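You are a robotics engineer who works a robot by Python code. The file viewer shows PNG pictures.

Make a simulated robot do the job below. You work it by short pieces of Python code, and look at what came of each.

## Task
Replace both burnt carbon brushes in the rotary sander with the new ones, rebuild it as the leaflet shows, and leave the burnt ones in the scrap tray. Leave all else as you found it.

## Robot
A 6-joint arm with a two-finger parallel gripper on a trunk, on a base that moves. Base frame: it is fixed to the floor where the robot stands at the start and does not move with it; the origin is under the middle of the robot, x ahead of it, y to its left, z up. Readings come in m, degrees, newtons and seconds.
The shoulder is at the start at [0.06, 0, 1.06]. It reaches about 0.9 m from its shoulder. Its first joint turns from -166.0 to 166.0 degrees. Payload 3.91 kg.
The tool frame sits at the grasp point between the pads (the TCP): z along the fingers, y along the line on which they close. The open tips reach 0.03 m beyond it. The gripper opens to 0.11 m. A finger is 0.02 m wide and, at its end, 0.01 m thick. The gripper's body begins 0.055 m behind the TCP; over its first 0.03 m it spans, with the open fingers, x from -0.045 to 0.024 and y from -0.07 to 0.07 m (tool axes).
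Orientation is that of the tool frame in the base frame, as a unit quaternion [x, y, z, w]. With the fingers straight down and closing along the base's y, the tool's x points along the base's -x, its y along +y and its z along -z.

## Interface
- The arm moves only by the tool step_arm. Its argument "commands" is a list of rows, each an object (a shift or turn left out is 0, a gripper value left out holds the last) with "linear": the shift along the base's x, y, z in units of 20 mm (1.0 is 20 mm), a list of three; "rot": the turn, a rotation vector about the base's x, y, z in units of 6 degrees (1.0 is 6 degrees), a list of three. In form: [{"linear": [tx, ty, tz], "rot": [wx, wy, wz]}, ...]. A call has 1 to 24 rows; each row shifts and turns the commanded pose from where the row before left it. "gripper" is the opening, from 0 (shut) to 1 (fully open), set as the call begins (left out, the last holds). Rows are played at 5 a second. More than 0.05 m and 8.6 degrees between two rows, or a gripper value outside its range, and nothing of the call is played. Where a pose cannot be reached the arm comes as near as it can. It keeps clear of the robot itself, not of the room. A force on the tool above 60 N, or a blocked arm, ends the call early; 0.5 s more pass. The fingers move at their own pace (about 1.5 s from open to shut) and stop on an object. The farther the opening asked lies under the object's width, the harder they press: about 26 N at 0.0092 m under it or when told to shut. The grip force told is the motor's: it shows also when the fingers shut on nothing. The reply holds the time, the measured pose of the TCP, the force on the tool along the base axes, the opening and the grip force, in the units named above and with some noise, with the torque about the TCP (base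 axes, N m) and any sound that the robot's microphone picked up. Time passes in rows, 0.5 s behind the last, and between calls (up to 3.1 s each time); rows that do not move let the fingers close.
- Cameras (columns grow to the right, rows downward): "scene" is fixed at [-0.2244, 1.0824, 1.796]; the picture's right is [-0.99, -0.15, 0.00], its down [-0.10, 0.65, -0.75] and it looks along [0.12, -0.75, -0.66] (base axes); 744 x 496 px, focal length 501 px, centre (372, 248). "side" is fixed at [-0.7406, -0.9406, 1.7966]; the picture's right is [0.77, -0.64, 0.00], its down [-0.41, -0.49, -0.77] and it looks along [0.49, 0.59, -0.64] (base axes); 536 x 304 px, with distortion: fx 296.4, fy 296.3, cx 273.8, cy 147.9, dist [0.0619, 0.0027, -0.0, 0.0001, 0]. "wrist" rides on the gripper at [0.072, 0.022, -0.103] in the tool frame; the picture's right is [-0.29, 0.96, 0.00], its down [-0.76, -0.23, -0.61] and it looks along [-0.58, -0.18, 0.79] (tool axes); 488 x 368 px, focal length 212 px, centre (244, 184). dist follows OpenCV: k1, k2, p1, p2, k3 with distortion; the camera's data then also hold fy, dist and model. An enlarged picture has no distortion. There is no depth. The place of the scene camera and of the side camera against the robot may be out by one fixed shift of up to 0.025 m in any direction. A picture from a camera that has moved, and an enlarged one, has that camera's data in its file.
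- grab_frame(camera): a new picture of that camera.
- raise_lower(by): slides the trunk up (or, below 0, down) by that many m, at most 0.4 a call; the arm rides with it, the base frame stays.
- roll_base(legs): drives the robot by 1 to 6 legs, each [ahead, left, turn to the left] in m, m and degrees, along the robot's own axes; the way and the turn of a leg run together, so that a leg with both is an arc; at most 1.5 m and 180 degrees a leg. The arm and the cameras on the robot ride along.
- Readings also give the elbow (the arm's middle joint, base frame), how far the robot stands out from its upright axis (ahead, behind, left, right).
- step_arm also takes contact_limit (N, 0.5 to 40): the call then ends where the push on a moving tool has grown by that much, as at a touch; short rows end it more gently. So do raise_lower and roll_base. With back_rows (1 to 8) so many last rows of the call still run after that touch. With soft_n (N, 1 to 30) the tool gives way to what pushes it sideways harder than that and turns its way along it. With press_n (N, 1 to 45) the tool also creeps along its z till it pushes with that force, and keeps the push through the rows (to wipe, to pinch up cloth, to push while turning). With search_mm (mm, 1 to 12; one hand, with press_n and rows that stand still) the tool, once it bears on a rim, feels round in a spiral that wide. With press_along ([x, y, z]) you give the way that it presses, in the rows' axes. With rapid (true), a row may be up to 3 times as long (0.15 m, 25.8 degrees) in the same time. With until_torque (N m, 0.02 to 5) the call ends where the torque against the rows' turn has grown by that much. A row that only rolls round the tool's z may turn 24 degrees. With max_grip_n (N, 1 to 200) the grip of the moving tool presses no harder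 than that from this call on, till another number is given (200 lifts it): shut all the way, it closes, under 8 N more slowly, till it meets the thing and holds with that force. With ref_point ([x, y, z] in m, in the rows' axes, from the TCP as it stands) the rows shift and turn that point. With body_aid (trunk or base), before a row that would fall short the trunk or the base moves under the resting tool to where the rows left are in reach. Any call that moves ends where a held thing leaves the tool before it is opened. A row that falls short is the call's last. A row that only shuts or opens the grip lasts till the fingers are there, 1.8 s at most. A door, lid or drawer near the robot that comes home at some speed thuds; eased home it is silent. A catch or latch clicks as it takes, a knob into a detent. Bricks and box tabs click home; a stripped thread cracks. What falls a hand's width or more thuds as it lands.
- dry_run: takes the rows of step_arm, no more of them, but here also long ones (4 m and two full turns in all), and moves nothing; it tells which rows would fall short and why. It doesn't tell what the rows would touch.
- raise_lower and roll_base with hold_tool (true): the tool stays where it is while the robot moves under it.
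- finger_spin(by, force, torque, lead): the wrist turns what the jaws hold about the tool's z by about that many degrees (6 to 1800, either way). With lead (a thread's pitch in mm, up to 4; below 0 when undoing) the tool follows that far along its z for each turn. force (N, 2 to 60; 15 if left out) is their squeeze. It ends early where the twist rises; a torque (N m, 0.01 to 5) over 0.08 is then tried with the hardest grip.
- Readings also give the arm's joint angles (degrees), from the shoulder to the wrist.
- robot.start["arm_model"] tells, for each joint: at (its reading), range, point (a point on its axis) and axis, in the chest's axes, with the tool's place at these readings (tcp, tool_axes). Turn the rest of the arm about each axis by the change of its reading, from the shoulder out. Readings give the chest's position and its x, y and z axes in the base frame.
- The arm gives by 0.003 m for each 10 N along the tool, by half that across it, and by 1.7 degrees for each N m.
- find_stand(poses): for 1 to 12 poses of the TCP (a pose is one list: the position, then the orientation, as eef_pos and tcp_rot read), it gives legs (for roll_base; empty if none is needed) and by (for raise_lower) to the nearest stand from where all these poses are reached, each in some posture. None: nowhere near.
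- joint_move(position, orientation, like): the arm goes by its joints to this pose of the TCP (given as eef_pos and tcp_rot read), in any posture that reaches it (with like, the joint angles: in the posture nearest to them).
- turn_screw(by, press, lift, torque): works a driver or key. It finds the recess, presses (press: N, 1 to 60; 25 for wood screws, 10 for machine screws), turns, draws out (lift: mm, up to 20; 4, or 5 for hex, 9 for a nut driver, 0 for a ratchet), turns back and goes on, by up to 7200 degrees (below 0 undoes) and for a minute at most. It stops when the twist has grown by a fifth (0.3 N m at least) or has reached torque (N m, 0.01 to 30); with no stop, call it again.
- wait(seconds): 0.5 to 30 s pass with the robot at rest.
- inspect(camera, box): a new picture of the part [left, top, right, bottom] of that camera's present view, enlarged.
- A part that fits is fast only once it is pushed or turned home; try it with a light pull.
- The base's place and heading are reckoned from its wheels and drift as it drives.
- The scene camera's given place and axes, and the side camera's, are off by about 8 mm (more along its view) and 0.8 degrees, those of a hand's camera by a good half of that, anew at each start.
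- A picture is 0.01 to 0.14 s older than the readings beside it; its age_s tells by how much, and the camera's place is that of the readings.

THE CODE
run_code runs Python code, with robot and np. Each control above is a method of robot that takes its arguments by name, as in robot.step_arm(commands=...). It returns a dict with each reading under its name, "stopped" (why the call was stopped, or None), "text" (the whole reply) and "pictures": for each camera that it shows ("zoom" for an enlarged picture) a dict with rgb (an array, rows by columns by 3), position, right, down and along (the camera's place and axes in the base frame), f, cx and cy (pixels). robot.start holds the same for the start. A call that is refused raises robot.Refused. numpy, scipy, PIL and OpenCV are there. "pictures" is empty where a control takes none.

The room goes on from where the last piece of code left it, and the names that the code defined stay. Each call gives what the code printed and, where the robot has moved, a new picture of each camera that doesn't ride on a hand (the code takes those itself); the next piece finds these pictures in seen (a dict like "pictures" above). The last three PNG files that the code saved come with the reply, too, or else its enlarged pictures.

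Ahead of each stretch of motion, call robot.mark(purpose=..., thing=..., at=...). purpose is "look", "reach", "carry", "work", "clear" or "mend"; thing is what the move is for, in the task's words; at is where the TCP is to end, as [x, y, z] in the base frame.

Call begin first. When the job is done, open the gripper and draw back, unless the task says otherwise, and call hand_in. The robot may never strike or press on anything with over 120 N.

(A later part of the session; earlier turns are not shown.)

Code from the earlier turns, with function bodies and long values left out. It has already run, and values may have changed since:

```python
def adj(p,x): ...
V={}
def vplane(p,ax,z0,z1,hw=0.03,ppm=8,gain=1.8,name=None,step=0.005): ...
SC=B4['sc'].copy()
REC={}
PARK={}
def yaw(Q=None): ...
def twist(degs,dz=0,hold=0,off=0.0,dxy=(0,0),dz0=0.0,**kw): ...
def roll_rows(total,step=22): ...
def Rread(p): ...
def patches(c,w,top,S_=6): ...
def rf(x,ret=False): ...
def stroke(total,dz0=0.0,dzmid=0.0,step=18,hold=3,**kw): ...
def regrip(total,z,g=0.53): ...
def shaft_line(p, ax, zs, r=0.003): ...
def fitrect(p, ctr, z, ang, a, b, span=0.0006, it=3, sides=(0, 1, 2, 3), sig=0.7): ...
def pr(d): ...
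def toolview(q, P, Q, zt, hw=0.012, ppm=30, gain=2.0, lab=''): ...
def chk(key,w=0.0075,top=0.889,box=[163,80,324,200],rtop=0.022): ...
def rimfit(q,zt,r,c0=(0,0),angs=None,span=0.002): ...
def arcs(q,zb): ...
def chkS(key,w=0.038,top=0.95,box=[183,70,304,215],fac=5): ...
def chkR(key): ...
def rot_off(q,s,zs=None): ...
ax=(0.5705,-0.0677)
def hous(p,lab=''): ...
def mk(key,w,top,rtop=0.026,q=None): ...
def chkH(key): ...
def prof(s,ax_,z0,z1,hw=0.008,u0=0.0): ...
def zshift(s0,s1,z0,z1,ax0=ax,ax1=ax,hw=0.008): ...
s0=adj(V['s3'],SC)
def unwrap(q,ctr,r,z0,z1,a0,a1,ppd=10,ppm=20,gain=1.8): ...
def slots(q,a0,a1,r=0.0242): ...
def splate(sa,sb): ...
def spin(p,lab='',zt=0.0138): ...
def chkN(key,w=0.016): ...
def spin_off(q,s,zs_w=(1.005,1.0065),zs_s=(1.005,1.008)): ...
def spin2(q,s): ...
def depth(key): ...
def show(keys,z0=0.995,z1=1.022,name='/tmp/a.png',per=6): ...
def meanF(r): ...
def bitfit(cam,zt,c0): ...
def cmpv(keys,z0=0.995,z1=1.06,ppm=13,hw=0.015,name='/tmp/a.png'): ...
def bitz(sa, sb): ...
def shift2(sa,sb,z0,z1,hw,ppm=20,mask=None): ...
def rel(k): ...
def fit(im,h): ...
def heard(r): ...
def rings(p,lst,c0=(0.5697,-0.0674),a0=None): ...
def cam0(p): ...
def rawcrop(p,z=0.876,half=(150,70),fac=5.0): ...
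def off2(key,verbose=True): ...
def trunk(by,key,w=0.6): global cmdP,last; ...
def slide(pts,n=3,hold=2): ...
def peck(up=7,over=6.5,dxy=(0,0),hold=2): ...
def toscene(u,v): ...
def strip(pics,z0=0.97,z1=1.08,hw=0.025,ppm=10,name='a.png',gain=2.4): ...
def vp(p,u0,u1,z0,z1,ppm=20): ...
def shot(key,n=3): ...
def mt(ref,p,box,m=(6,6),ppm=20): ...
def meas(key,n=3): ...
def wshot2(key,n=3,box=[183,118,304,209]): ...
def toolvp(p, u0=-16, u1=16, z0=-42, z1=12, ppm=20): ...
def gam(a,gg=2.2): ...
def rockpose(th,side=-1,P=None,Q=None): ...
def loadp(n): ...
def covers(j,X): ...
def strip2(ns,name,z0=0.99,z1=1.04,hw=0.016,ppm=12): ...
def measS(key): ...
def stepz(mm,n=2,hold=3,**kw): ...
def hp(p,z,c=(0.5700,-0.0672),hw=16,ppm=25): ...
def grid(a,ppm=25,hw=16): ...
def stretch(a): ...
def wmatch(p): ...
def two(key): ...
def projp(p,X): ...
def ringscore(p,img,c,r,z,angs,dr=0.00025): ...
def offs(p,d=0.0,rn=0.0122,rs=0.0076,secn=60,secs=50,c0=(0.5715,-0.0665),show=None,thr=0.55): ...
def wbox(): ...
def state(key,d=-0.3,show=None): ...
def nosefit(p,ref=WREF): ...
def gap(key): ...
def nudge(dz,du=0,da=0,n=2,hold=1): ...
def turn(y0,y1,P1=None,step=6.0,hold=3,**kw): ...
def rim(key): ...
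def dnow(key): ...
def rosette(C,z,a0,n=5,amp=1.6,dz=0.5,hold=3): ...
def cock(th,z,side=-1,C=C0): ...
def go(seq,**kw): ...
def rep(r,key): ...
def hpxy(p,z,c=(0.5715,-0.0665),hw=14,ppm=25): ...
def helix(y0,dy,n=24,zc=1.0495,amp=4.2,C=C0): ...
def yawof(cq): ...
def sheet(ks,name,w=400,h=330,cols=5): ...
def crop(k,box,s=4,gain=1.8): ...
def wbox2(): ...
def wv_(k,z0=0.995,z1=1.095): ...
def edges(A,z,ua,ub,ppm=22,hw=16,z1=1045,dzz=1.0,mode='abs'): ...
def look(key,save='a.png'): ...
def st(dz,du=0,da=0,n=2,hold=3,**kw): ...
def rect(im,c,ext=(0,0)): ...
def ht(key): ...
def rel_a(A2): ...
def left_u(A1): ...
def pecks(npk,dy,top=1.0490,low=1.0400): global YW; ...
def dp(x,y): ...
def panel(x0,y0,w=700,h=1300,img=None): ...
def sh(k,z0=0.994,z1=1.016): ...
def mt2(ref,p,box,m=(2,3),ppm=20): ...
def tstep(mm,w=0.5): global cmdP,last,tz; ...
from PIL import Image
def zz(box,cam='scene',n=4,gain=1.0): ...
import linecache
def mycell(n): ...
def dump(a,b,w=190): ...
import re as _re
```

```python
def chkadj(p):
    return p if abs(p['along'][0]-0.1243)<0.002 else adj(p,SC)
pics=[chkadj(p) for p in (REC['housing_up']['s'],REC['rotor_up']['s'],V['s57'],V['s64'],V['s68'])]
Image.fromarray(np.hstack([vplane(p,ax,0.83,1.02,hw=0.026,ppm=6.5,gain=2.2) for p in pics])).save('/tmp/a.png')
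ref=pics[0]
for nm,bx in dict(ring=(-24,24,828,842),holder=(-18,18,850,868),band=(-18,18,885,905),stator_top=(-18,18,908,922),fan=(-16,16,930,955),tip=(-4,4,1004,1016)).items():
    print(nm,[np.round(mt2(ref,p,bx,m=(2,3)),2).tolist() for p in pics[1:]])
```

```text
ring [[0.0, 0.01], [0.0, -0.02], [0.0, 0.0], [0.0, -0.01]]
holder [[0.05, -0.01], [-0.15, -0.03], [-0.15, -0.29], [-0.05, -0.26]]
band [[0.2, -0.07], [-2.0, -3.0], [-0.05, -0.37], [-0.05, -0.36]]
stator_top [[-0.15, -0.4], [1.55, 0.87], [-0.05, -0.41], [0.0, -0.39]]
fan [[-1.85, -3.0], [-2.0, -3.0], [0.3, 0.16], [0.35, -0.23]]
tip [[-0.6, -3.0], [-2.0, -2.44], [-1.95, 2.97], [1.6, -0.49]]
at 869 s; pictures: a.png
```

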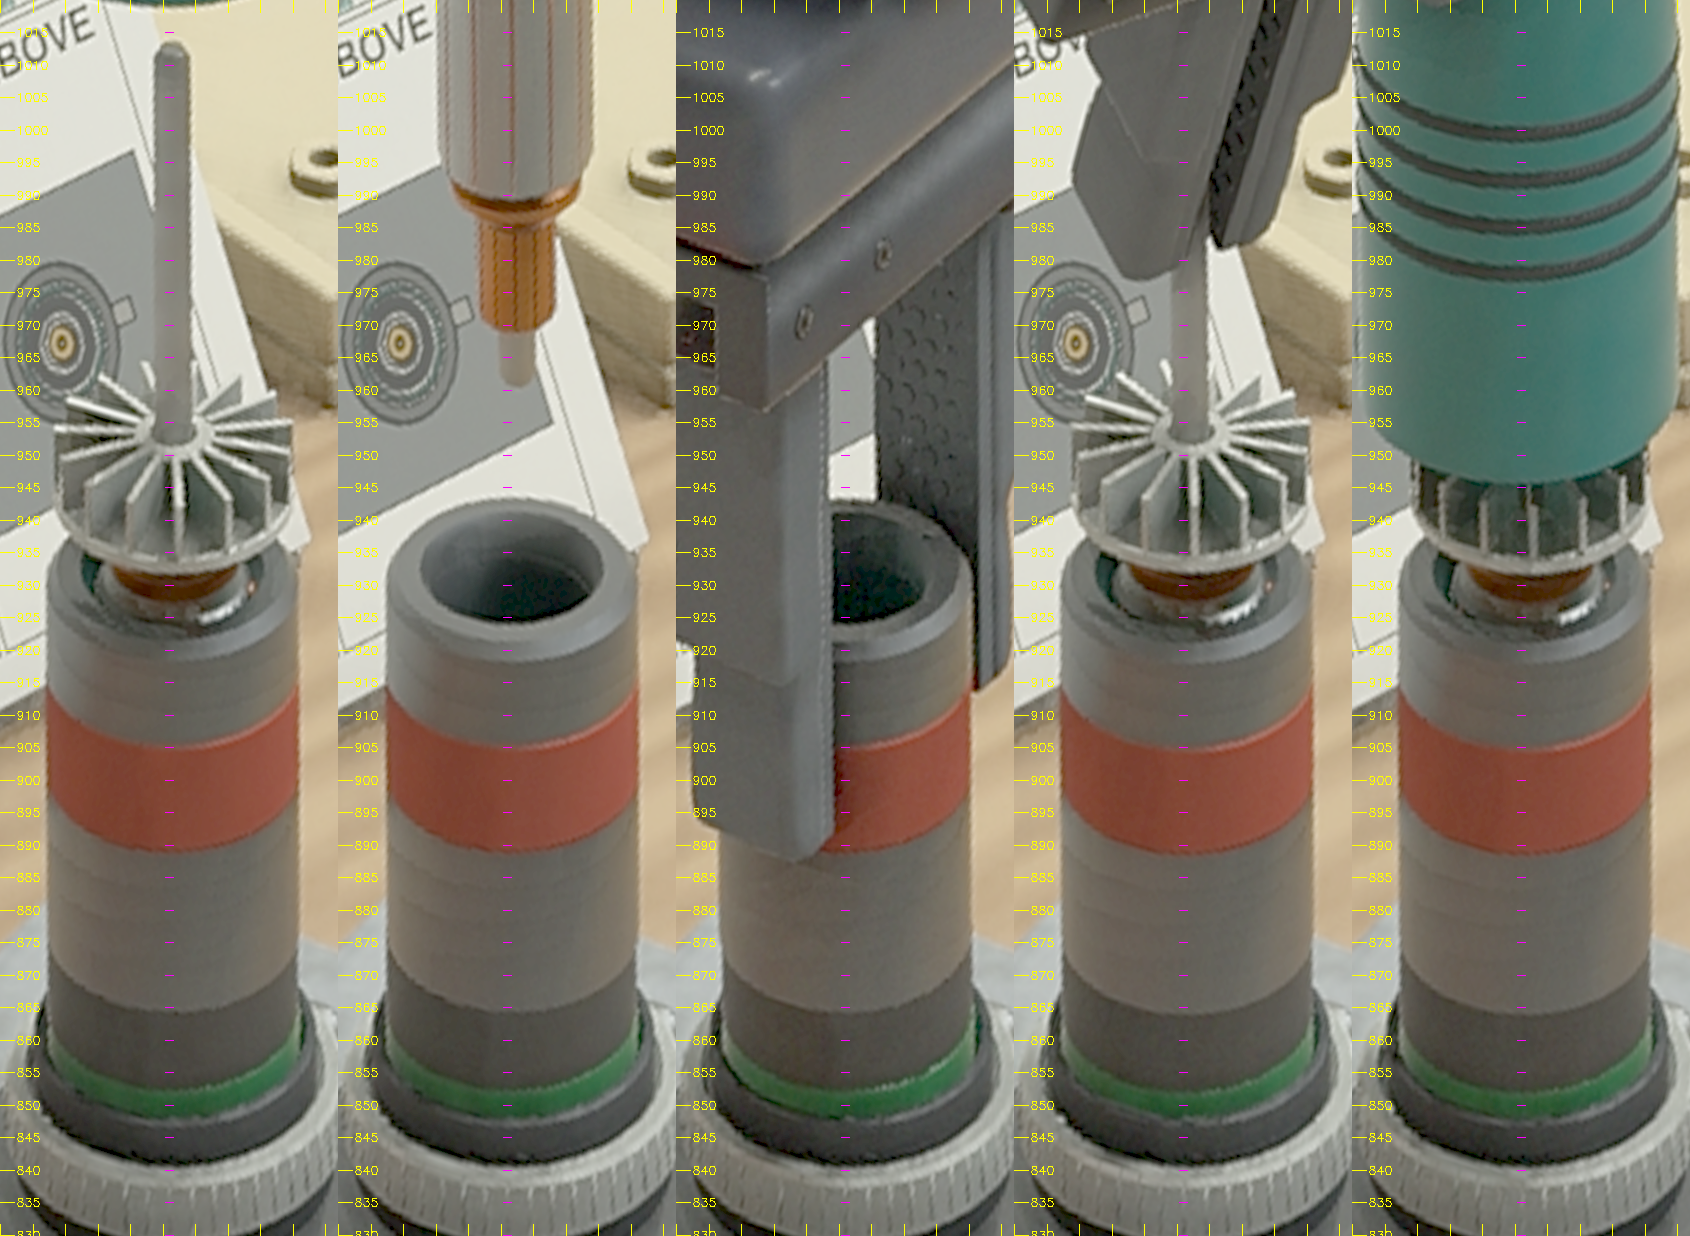

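```python
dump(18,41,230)
pics=[s0]+[chkadj(p) for p in (REC['bit_up']['s'],V['s8'],REC['cnut_up']['s'])]
Image.fromarray(np.hstack([vplane(p,ax,0.985,1.09,hw=0.02,ppm=10,gain=2.2) for p in pics])).save('/tmp/a.png')
print([ (k,np.round(REC[k]['cmd'],4)) for k in ('bit','bit_up','cnut','cnut_up')])
```

```text
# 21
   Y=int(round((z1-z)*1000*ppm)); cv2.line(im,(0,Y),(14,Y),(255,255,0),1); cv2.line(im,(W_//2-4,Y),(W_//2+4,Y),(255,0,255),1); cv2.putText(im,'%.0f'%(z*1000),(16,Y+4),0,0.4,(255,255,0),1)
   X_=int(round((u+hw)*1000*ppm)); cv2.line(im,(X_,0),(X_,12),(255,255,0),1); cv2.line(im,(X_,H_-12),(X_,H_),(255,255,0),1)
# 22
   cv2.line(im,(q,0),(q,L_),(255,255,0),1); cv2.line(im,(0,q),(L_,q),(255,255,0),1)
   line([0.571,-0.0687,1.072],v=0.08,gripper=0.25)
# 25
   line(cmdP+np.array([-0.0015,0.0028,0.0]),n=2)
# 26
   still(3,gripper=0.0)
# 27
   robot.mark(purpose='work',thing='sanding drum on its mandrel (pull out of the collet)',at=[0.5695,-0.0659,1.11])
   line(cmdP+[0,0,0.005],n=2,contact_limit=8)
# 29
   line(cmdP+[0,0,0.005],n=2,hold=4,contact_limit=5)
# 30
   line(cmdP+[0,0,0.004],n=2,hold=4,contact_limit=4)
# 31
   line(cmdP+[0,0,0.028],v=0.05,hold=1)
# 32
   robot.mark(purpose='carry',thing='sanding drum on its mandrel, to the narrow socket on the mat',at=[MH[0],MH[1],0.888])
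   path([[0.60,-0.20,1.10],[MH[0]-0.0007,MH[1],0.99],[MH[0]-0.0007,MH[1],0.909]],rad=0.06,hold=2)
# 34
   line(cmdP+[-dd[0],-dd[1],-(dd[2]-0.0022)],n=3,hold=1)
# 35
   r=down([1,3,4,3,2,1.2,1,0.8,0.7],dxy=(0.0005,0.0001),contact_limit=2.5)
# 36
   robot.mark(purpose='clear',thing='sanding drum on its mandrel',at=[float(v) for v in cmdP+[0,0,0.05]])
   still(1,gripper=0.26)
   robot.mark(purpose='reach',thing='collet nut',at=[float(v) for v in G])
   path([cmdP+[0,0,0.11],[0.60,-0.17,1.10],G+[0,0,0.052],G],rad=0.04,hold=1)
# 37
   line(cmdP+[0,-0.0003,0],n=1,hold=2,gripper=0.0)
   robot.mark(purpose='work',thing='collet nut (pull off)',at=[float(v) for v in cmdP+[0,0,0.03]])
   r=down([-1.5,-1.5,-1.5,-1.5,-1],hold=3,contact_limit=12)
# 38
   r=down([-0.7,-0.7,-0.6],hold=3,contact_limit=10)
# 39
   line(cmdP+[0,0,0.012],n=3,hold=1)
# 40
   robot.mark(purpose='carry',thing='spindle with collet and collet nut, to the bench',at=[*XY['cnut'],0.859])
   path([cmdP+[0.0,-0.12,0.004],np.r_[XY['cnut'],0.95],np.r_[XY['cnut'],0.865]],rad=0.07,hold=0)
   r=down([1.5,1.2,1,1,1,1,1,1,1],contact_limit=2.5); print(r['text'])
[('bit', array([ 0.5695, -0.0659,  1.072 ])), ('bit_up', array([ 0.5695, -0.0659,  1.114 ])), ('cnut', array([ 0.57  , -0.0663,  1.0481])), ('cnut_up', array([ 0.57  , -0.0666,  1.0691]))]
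at 869 s; pictures: a.png
```

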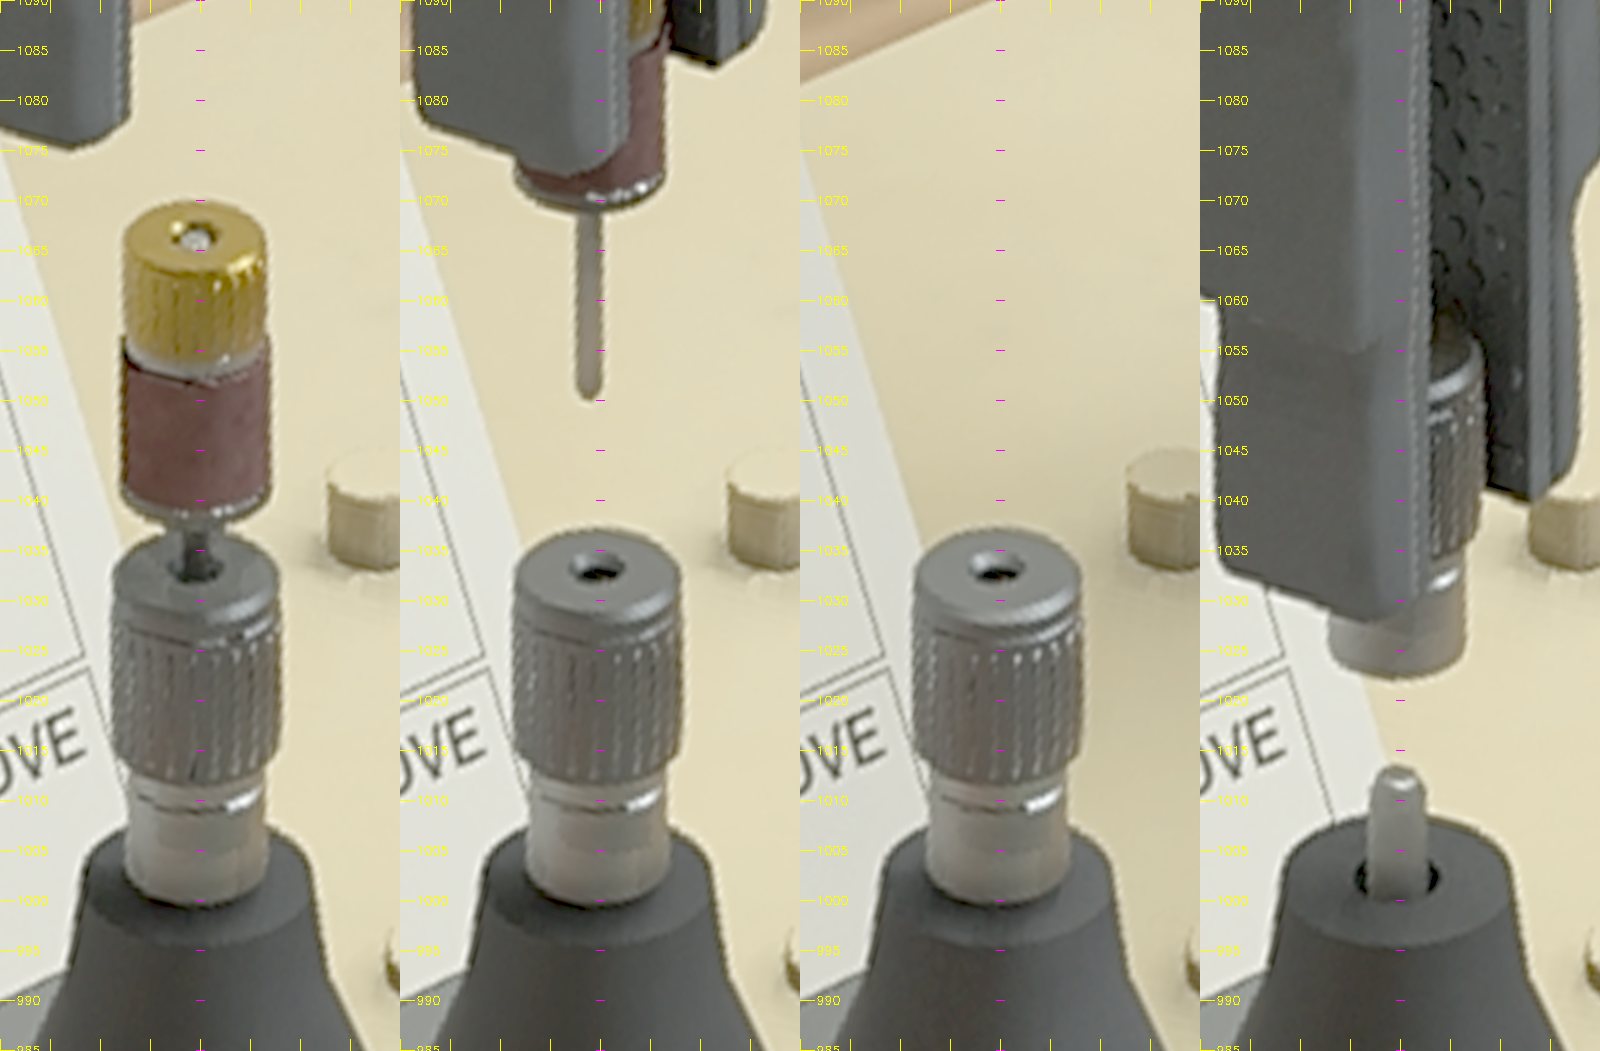

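```python
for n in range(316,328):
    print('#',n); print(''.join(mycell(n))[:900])
ks=['s206','s207','s208','s209','s209_0','s209_3','s210','s211','s212']
Image.fromarray(np.hstack([vplane(V[k],ax,0.99,1.085,hw=0.015,ppm=7,gain=2.4) for k in ks])).save('/tmp/a.png')
```

```text
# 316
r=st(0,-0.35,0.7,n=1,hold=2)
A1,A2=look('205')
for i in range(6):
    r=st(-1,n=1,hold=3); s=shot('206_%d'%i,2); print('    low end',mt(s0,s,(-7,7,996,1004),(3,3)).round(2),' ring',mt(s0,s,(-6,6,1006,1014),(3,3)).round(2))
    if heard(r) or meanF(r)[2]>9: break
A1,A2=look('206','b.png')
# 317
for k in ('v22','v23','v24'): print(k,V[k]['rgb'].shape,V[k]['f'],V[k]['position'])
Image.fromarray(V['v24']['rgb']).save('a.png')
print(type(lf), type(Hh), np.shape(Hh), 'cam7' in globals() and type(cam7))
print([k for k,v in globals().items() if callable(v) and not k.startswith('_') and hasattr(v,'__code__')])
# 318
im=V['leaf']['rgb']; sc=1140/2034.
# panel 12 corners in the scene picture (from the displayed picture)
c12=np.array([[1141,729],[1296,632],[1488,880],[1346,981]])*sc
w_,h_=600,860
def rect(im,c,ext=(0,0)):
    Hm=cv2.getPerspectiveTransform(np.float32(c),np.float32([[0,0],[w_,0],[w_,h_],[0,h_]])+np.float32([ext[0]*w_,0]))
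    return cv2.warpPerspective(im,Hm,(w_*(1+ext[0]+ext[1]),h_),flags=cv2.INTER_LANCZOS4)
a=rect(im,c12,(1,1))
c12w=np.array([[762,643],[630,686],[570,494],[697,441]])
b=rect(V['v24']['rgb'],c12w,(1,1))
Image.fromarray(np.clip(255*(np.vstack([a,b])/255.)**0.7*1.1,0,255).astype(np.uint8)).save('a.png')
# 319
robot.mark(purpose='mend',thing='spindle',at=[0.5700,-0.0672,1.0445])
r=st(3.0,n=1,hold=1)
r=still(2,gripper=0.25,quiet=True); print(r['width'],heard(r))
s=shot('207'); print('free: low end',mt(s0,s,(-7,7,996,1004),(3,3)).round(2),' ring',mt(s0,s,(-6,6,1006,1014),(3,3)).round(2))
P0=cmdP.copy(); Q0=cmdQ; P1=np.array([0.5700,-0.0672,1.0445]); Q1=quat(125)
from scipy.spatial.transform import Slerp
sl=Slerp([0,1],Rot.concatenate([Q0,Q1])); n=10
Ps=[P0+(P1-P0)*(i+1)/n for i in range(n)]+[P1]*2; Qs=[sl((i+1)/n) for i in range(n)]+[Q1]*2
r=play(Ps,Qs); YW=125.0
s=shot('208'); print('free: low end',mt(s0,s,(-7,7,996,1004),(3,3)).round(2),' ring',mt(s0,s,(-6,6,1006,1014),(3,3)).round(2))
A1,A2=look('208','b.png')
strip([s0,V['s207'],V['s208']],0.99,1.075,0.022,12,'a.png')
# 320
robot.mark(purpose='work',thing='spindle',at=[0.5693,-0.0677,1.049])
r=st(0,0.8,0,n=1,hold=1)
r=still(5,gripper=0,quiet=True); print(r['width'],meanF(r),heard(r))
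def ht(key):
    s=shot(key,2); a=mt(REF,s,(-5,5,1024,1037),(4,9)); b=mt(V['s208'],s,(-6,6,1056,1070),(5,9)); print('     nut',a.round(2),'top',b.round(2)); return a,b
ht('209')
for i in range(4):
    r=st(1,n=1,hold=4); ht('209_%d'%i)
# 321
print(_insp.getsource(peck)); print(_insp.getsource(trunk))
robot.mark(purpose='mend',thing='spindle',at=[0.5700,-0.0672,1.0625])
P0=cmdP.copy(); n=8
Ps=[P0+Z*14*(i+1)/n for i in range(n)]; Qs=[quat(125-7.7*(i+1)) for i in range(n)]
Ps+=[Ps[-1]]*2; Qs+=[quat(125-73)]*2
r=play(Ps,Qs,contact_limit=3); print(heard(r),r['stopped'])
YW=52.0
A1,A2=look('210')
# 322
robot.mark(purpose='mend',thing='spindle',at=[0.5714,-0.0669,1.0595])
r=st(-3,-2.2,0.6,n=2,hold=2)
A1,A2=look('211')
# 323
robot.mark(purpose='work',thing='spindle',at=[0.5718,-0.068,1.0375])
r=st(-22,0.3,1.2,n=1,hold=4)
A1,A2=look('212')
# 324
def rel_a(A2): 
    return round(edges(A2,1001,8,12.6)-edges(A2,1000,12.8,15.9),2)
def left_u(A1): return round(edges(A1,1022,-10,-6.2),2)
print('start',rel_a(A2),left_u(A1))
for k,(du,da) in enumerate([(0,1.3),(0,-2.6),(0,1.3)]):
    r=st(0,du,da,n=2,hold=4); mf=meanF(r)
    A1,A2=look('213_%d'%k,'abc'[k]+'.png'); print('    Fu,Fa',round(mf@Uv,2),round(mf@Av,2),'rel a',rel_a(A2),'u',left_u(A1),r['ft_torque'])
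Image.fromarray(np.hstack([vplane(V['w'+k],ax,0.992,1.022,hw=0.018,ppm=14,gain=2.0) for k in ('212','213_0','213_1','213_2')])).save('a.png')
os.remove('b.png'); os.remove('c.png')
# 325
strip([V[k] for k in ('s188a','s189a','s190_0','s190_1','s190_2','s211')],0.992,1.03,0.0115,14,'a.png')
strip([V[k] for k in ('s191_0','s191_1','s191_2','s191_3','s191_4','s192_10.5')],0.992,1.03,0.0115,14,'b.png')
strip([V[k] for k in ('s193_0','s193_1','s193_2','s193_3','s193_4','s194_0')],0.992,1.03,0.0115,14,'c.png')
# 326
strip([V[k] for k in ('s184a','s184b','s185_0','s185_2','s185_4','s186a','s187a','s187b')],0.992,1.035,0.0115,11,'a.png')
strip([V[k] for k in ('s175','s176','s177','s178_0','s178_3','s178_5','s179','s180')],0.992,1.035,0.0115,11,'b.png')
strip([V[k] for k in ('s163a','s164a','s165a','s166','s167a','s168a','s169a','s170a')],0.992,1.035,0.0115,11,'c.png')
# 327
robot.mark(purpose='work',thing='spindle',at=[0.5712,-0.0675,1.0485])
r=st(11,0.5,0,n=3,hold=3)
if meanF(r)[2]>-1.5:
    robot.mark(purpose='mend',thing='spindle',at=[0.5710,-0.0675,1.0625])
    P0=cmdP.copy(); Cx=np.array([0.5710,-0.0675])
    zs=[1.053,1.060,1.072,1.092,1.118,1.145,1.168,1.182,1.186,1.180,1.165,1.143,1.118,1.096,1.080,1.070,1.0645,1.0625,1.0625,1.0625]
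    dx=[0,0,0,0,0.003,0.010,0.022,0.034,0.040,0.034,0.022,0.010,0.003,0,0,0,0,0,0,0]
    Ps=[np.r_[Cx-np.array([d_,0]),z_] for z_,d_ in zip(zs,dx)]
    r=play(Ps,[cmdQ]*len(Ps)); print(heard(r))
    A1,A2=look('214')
at 869 s; pictures: a.png
```

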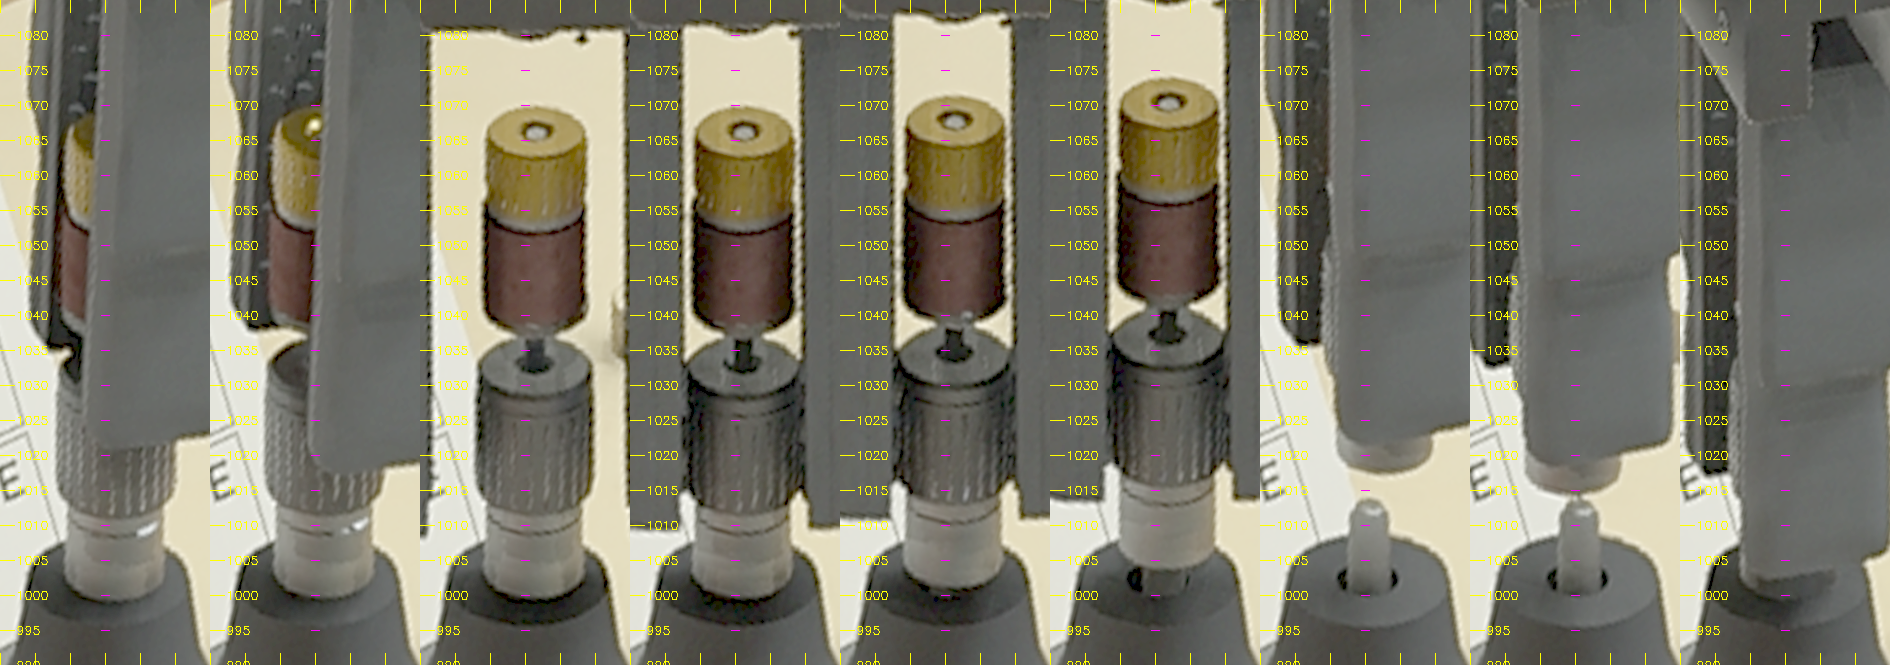

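```python
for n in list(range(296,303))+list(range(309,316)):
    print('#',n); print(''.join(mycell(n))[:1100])
ks=['s193_4','s194_0','s194','s200','s200b','s201','s202','s203','s204']
Image.fromarray(np.hstack([vplane(V[k],ax,0.99,1.085,hw=0.015,ppm=7,gain=2.4) for k in ks])).save('/tmp/a.png')
```

```text
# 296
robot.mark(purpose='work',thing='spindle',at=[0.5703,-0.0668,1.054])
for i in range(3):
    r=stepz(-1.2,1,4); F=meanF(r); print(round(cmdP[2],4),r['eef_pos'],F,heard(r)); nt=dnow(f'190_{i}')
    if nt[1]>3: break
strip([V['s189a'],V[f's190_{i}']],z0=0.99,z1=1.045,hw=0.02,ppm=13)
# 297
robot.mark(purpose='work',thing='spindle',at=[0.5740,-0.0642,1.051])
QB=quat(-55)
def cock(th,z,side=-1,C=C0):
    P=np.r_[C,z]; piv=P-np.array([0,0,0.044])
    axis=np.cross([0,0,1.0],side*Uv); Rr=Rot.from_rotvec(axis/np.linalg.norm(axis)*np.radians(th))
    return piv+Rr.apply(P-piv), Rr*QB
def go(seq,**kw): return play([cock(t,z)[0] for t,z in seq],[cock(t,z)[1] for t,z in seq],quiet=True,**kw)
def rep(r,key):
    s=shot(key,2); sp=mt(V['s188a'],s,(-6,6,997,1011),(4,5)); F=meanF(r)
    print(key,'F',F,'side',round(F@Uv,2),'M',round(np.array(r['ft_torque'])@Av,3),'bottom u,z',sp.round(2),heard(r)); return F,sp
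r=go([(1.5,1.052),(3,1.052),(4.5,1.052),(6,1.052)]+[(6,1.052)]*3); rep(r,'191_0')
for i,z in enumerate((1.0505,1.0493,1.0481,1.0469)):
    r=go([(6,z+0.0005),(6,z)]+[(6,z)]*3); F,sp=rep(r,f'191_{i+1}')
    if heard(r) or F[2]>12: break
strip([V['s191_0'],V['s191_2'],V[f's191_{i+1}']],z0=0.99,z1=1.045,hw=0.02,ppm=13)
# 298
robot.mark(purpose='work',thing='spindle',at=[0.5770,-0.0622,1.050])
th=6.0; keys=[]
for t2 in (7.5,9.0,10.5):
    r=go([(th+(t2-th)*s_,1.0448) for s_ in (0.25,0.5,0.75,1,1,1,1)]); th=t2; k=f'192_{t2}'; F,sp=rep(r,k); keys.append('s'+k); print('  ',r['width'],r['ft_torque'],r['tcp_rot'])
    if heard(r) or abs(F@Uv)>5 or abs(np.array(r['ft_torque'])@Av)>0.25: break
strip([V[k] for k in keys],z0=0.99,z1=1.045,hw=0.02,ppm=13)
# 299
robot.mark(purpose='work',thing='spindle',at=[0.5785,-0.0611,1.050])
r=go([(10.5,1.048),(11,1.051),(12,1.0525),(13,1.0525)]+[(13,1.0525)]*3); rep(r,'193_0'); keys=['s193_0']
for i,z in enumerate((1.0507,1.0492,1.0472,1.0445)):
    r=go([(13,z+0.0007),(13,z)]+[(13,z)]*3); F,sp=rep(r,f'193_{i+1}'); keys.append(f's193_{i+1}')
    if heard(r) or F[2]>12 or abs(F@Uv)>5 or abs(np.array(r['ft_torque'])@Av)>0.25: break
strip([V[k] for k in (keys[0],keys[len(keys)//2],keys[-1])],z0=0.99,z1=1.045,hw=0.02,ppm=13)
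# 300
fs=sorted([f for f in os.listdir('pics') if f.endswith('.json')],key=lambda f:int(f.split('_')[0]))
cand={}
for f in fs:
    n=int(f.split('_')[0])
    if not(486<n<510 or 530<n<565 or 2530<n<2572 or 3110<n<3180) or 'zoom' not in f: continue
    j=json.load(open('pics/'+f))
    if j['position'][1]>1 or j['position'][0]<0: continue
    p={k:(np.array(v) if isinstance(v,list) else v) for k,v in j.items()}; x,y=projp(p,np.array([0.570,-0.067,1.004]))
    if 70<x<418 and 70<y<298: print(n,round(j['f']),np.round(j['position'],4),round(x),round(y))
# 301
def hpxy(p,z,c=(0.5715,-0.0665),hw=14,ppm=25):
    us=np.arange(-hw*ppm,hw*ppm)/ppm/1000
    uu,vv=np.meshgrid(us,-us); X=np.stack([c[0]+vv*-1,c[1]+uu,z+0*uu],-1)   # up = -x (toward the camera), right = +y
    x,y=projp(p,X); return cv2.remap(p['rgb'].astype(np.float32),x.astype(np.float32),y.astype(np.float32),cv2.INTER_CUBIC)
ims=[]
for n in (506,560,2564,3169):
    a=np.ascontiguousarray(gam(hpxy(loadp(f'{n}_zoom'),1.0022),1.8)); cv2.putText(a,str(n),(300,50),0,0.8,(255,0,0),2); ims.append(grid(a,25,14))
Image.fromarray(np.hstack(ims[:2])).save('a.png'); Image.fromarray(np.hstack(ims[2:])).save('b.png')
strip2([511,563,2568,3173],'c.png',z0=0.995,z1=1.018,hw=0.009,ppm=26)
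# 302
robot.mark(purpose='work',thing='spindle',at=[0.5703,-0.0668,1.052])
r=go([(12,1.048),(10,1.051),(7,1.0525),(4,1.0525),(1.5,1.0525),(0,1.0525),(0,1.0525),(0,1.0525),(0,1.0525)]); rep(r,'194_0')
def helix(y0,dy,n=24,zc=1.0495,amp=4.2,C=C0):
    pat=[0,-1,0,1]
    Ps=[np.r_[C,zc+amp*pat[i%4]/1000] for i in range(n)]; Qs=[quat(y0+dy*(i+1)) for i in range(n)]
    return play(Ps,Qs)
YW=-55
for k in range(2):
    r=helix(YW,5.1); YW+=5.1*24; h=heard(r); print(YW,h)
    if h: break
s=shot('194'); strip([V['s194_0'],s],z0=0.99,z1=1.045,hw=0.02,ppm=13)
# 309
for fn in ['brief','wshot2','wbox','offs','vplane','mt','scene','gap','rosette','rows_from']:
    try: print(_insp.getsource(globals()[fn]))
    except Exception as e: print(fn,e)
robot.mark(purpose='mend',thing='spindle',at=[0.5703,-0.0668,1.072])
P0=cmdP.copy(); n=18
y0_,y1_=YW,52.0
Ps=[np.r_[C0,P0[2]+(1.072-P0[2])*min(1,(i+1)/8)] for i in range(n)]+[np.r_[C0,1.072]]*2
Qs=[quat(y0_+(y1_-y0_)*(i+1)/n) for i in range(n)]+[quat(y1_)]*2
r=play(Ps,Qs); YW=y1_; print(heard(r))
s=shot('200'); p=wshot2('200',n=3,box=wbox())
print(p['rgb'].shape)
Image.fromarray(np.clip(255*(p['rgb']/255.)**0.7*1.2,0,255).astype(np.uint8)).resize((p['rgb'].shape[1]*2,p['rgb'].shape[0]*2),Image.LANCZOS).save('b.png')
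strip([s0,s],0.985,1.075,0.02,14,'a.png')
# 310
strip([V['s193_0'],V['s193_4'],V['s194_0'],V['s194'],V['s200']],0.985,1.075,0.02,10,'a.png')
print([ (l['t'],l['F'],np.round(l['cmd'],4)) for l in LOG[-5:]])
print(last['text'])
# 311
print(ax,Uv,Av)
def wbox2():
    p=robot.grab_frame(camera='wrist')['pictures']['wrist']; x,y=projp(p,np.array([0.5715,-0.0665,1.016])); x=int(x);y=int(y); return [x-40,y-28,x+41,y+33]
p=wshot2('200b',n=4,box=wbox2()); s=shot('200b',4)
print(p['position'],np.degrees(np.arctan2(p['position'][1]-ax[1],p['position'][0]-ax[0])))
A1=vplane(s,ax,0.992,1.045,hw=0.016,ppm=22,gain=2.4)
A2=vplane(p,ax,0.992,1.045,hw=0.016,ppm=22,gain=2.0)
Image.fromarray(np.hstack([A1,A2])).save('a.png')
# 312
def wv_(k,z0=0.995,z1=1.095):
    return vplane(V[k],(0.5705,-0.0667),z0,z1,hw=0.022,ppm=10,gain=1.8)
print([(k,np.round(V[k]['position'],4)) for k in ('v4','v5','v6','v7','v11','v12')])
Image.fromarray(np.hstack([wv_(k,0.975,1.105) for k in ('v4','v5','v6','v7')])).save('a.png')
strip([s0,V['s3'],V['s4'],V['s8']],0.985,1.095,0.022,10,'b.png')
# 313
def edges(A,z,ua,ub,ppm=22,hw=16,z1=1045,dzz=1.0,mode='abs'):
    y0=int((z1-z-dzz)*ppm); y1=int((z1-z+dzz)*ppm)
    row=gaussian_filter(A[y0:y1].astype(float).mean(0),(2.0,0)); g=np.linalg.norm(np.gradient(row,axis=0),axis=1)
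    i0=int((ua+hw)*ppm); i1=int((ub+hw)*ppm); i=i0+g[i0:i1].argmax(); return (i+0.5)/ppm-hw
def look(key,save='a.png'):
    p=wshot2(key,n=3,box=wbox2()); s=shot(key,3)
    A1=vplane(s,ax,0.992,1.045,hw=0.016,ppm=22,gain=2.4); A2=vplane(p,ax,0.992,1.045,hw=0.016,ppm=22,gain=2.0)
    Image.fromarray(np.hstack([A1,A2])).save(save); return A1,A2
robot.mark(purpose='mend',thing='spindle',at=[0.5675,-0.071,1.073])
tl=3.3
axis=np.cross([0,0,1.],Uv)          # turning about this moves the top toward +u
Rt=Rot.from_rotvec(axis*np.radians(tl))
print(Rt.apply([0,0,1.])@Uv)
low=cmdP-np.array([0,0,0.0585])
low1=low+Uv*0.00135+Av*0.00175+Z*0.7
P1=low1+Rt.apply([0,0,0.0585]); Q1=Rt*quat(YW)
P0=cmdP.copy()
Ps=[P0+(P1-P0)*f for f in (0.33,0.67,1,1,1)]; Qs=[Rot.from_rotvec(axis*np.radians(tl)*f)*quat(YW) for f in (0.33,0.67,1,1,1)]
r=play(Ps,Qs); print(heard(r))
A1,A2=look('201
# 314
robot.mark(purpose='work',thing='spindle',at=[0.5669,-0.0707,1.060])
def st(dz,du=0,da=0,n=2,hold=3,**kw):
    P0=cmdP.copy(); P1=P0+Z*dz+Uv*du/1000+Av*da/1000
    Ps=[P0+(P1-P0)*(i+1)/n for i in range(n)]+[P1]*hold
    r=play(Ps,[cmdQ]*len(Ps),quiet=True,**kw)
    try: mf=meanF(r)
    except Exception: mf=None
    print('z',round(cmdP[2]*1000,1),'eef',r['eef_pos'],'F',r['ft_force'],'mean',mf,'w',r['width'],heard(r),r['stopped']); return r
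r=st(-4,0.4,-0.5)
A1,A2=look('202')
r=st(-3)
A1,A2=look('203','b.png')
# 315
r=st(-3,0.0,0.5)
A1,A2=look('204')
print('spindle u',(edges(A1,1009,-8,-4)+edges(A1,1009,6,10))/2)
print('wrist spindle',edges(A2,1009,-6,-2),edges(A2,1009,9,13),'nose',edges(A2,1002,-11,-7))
at 869 s; pictures: a.png
```

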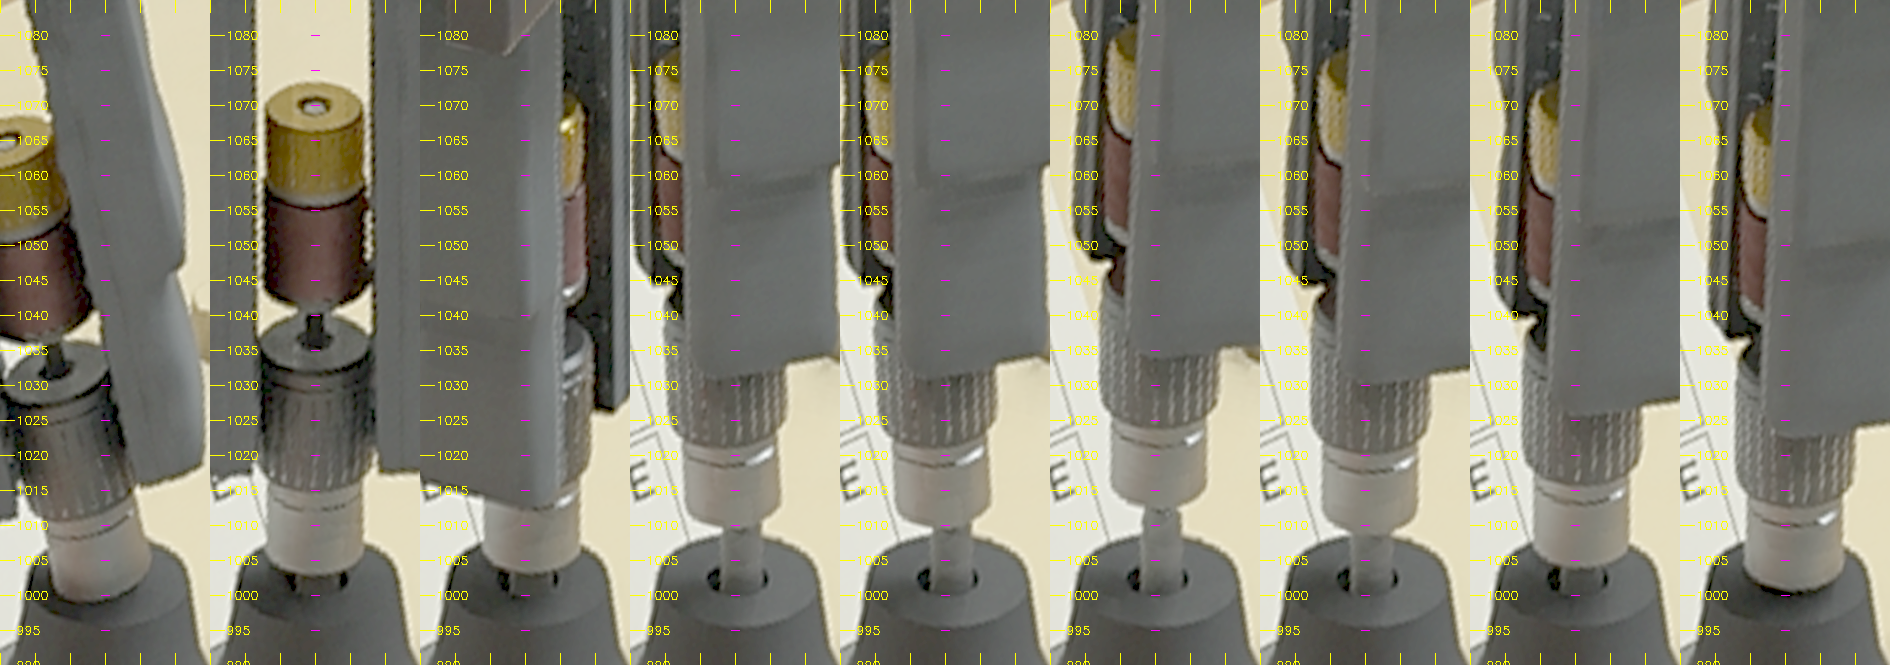

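```python
def desc(p): return p['rgb'].shape, round(p['f']), np.round(p['position'],4).tolist()
for k in ('v21','v22','v23','v24','v26','v27','v56','v57','q57','v62','q62','v63','q63','v64','q64','v68','q68'):
    if k in V: print(k,desc(V[k]))
print(desc(REC['stator']['img']),desc(PARK['stator seated']['img']),desc(REC['rotor']['img']),desc(PARK['rotor seated']['img']))
pics=[REC['rotor']['img'],PARK['rotor seated']['img'],REC['stator']['img'],PARK['stator seated']['img']]
Image.fromarray(np.hstack([vplane(p,ax,0.80,0.96,hw=0.03,ppm=7,gain=2.0) for p in pics])).save('/tmp/a.png')
```

```text
v21 ((1104, 976, 3), 849, [0.6444, -0.0908, 1.2423])
v22 ((1120, 1952, 3), 849, [0.4753, 0.0001, 1.0761])
v23 ((1104, 1464, 3), 849, [0.4748, 0.0001, 1.0765])
v24 ((1104, 1464, 3), 849, [0.4741, -0.0004, 1.1741])
v26 ((1120, 1952, 3), 849, [0.4984, -0.0477, 1.0397])
v27 ((1104, 976, 3), 849, [0.497, -0.0456, 1.0405])
v56 ((1120, 1952, 3), 849, [0.498, -0.0456, 1.0462])
v57 ((1120, 1952, 3), 849, [0.4977, -0.046, 1.0404])
q57 ((725, 605, 3), 1061, [0.5016, -0.0411, 1.033])
v62 ((1120, 1952, 3), 849, [0.4744, -0.003, 1.1531])
q62 ((900, 726, 3), 1273, [0.4819, 0.0015, 1.1472])
v63 ((1120, 1952, 3), 849, [0.4735, -0.0015, 1.0998])
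q63 ((900, 726, 3), 1273, [0.4813, 0.0026, 1.093])
v64 ((1120, 1952, 3), 849, [0.4753, -0.0018, 1.077])
q64 ((900, 726, 3), 1273, [0.4817, 0.0015, 1.0707])
v68 ((1120, 1952, 3), 849, [0.6417, -0.0905, 1.173])
q68 ((1125, 805, 3), 1061, [0.6401, -0.0877, 1.1636])
((1104, 976, 3), 849, [0.5009, -0.041, 1.0314]) ((775, 805, 3), 1061, [0.4999, -0.0418, 1.033]) ((780, 484, 3), 849, [0.4793, 0.0007, 1.07]) ((975, 605, 3), 1061, [0.4791, 0.0002, 1.0721])
at 869 s; pictures: a.png
```

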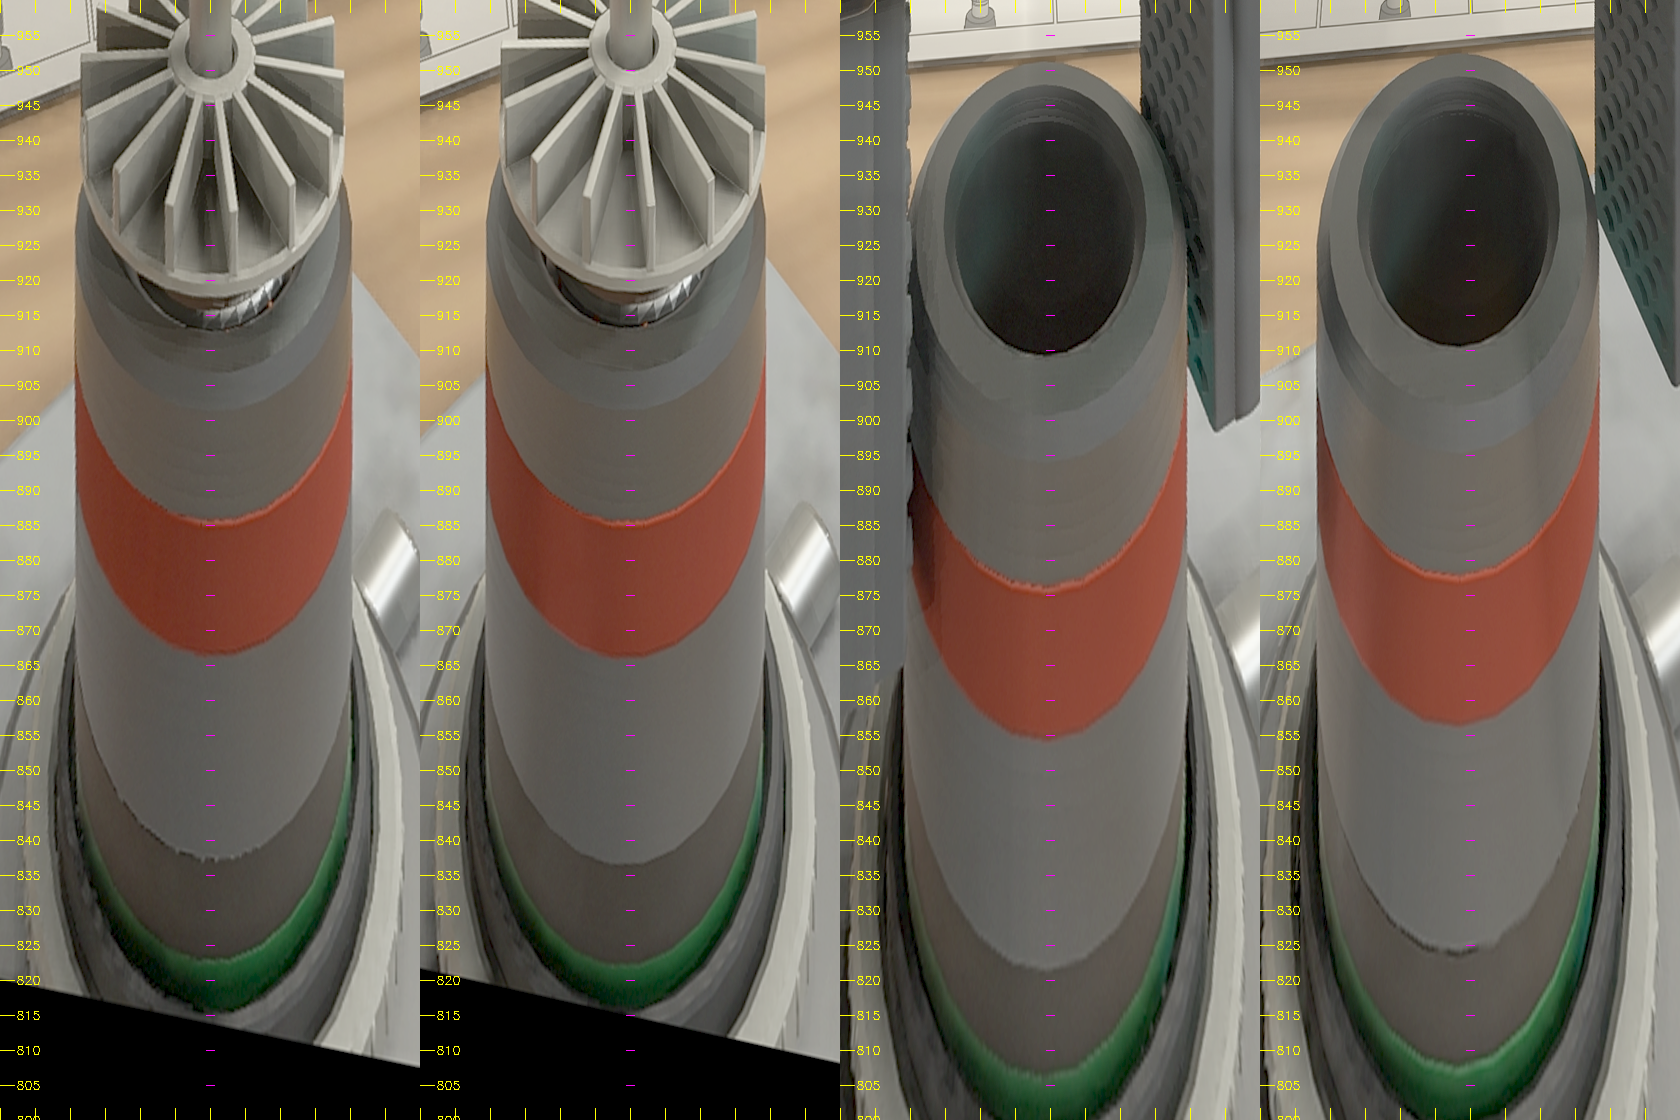

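```python
p0=robot.grab_frame(camera='wrist')['pictures']['wrist']
x,y=projp(p0,np.array([0.5715,-0.0665,1.045])); x=int(x); y=int(y); print(x,y)
pw=wshot2('239',n=4,box=[x-70,y-75,x+70,y+75])
Image.fromarray(np.clip(255*(pw['rgb']/255.)**0.6*1.15,0,255).astype(np.uint8)[::-1,::-1]).save('/tmp/a.png')
Image.fromarray(np.hstack([vplane(V[k],(0.5705,-0.0667),1.02,1.09,hw=0.016,ppm=14,gain=1.8) for k in ('v4','v5','w230','w239')])).save('/tmp/b.png')
```

```text
242 169
at 869 s; pictures: a.png, b.png
```

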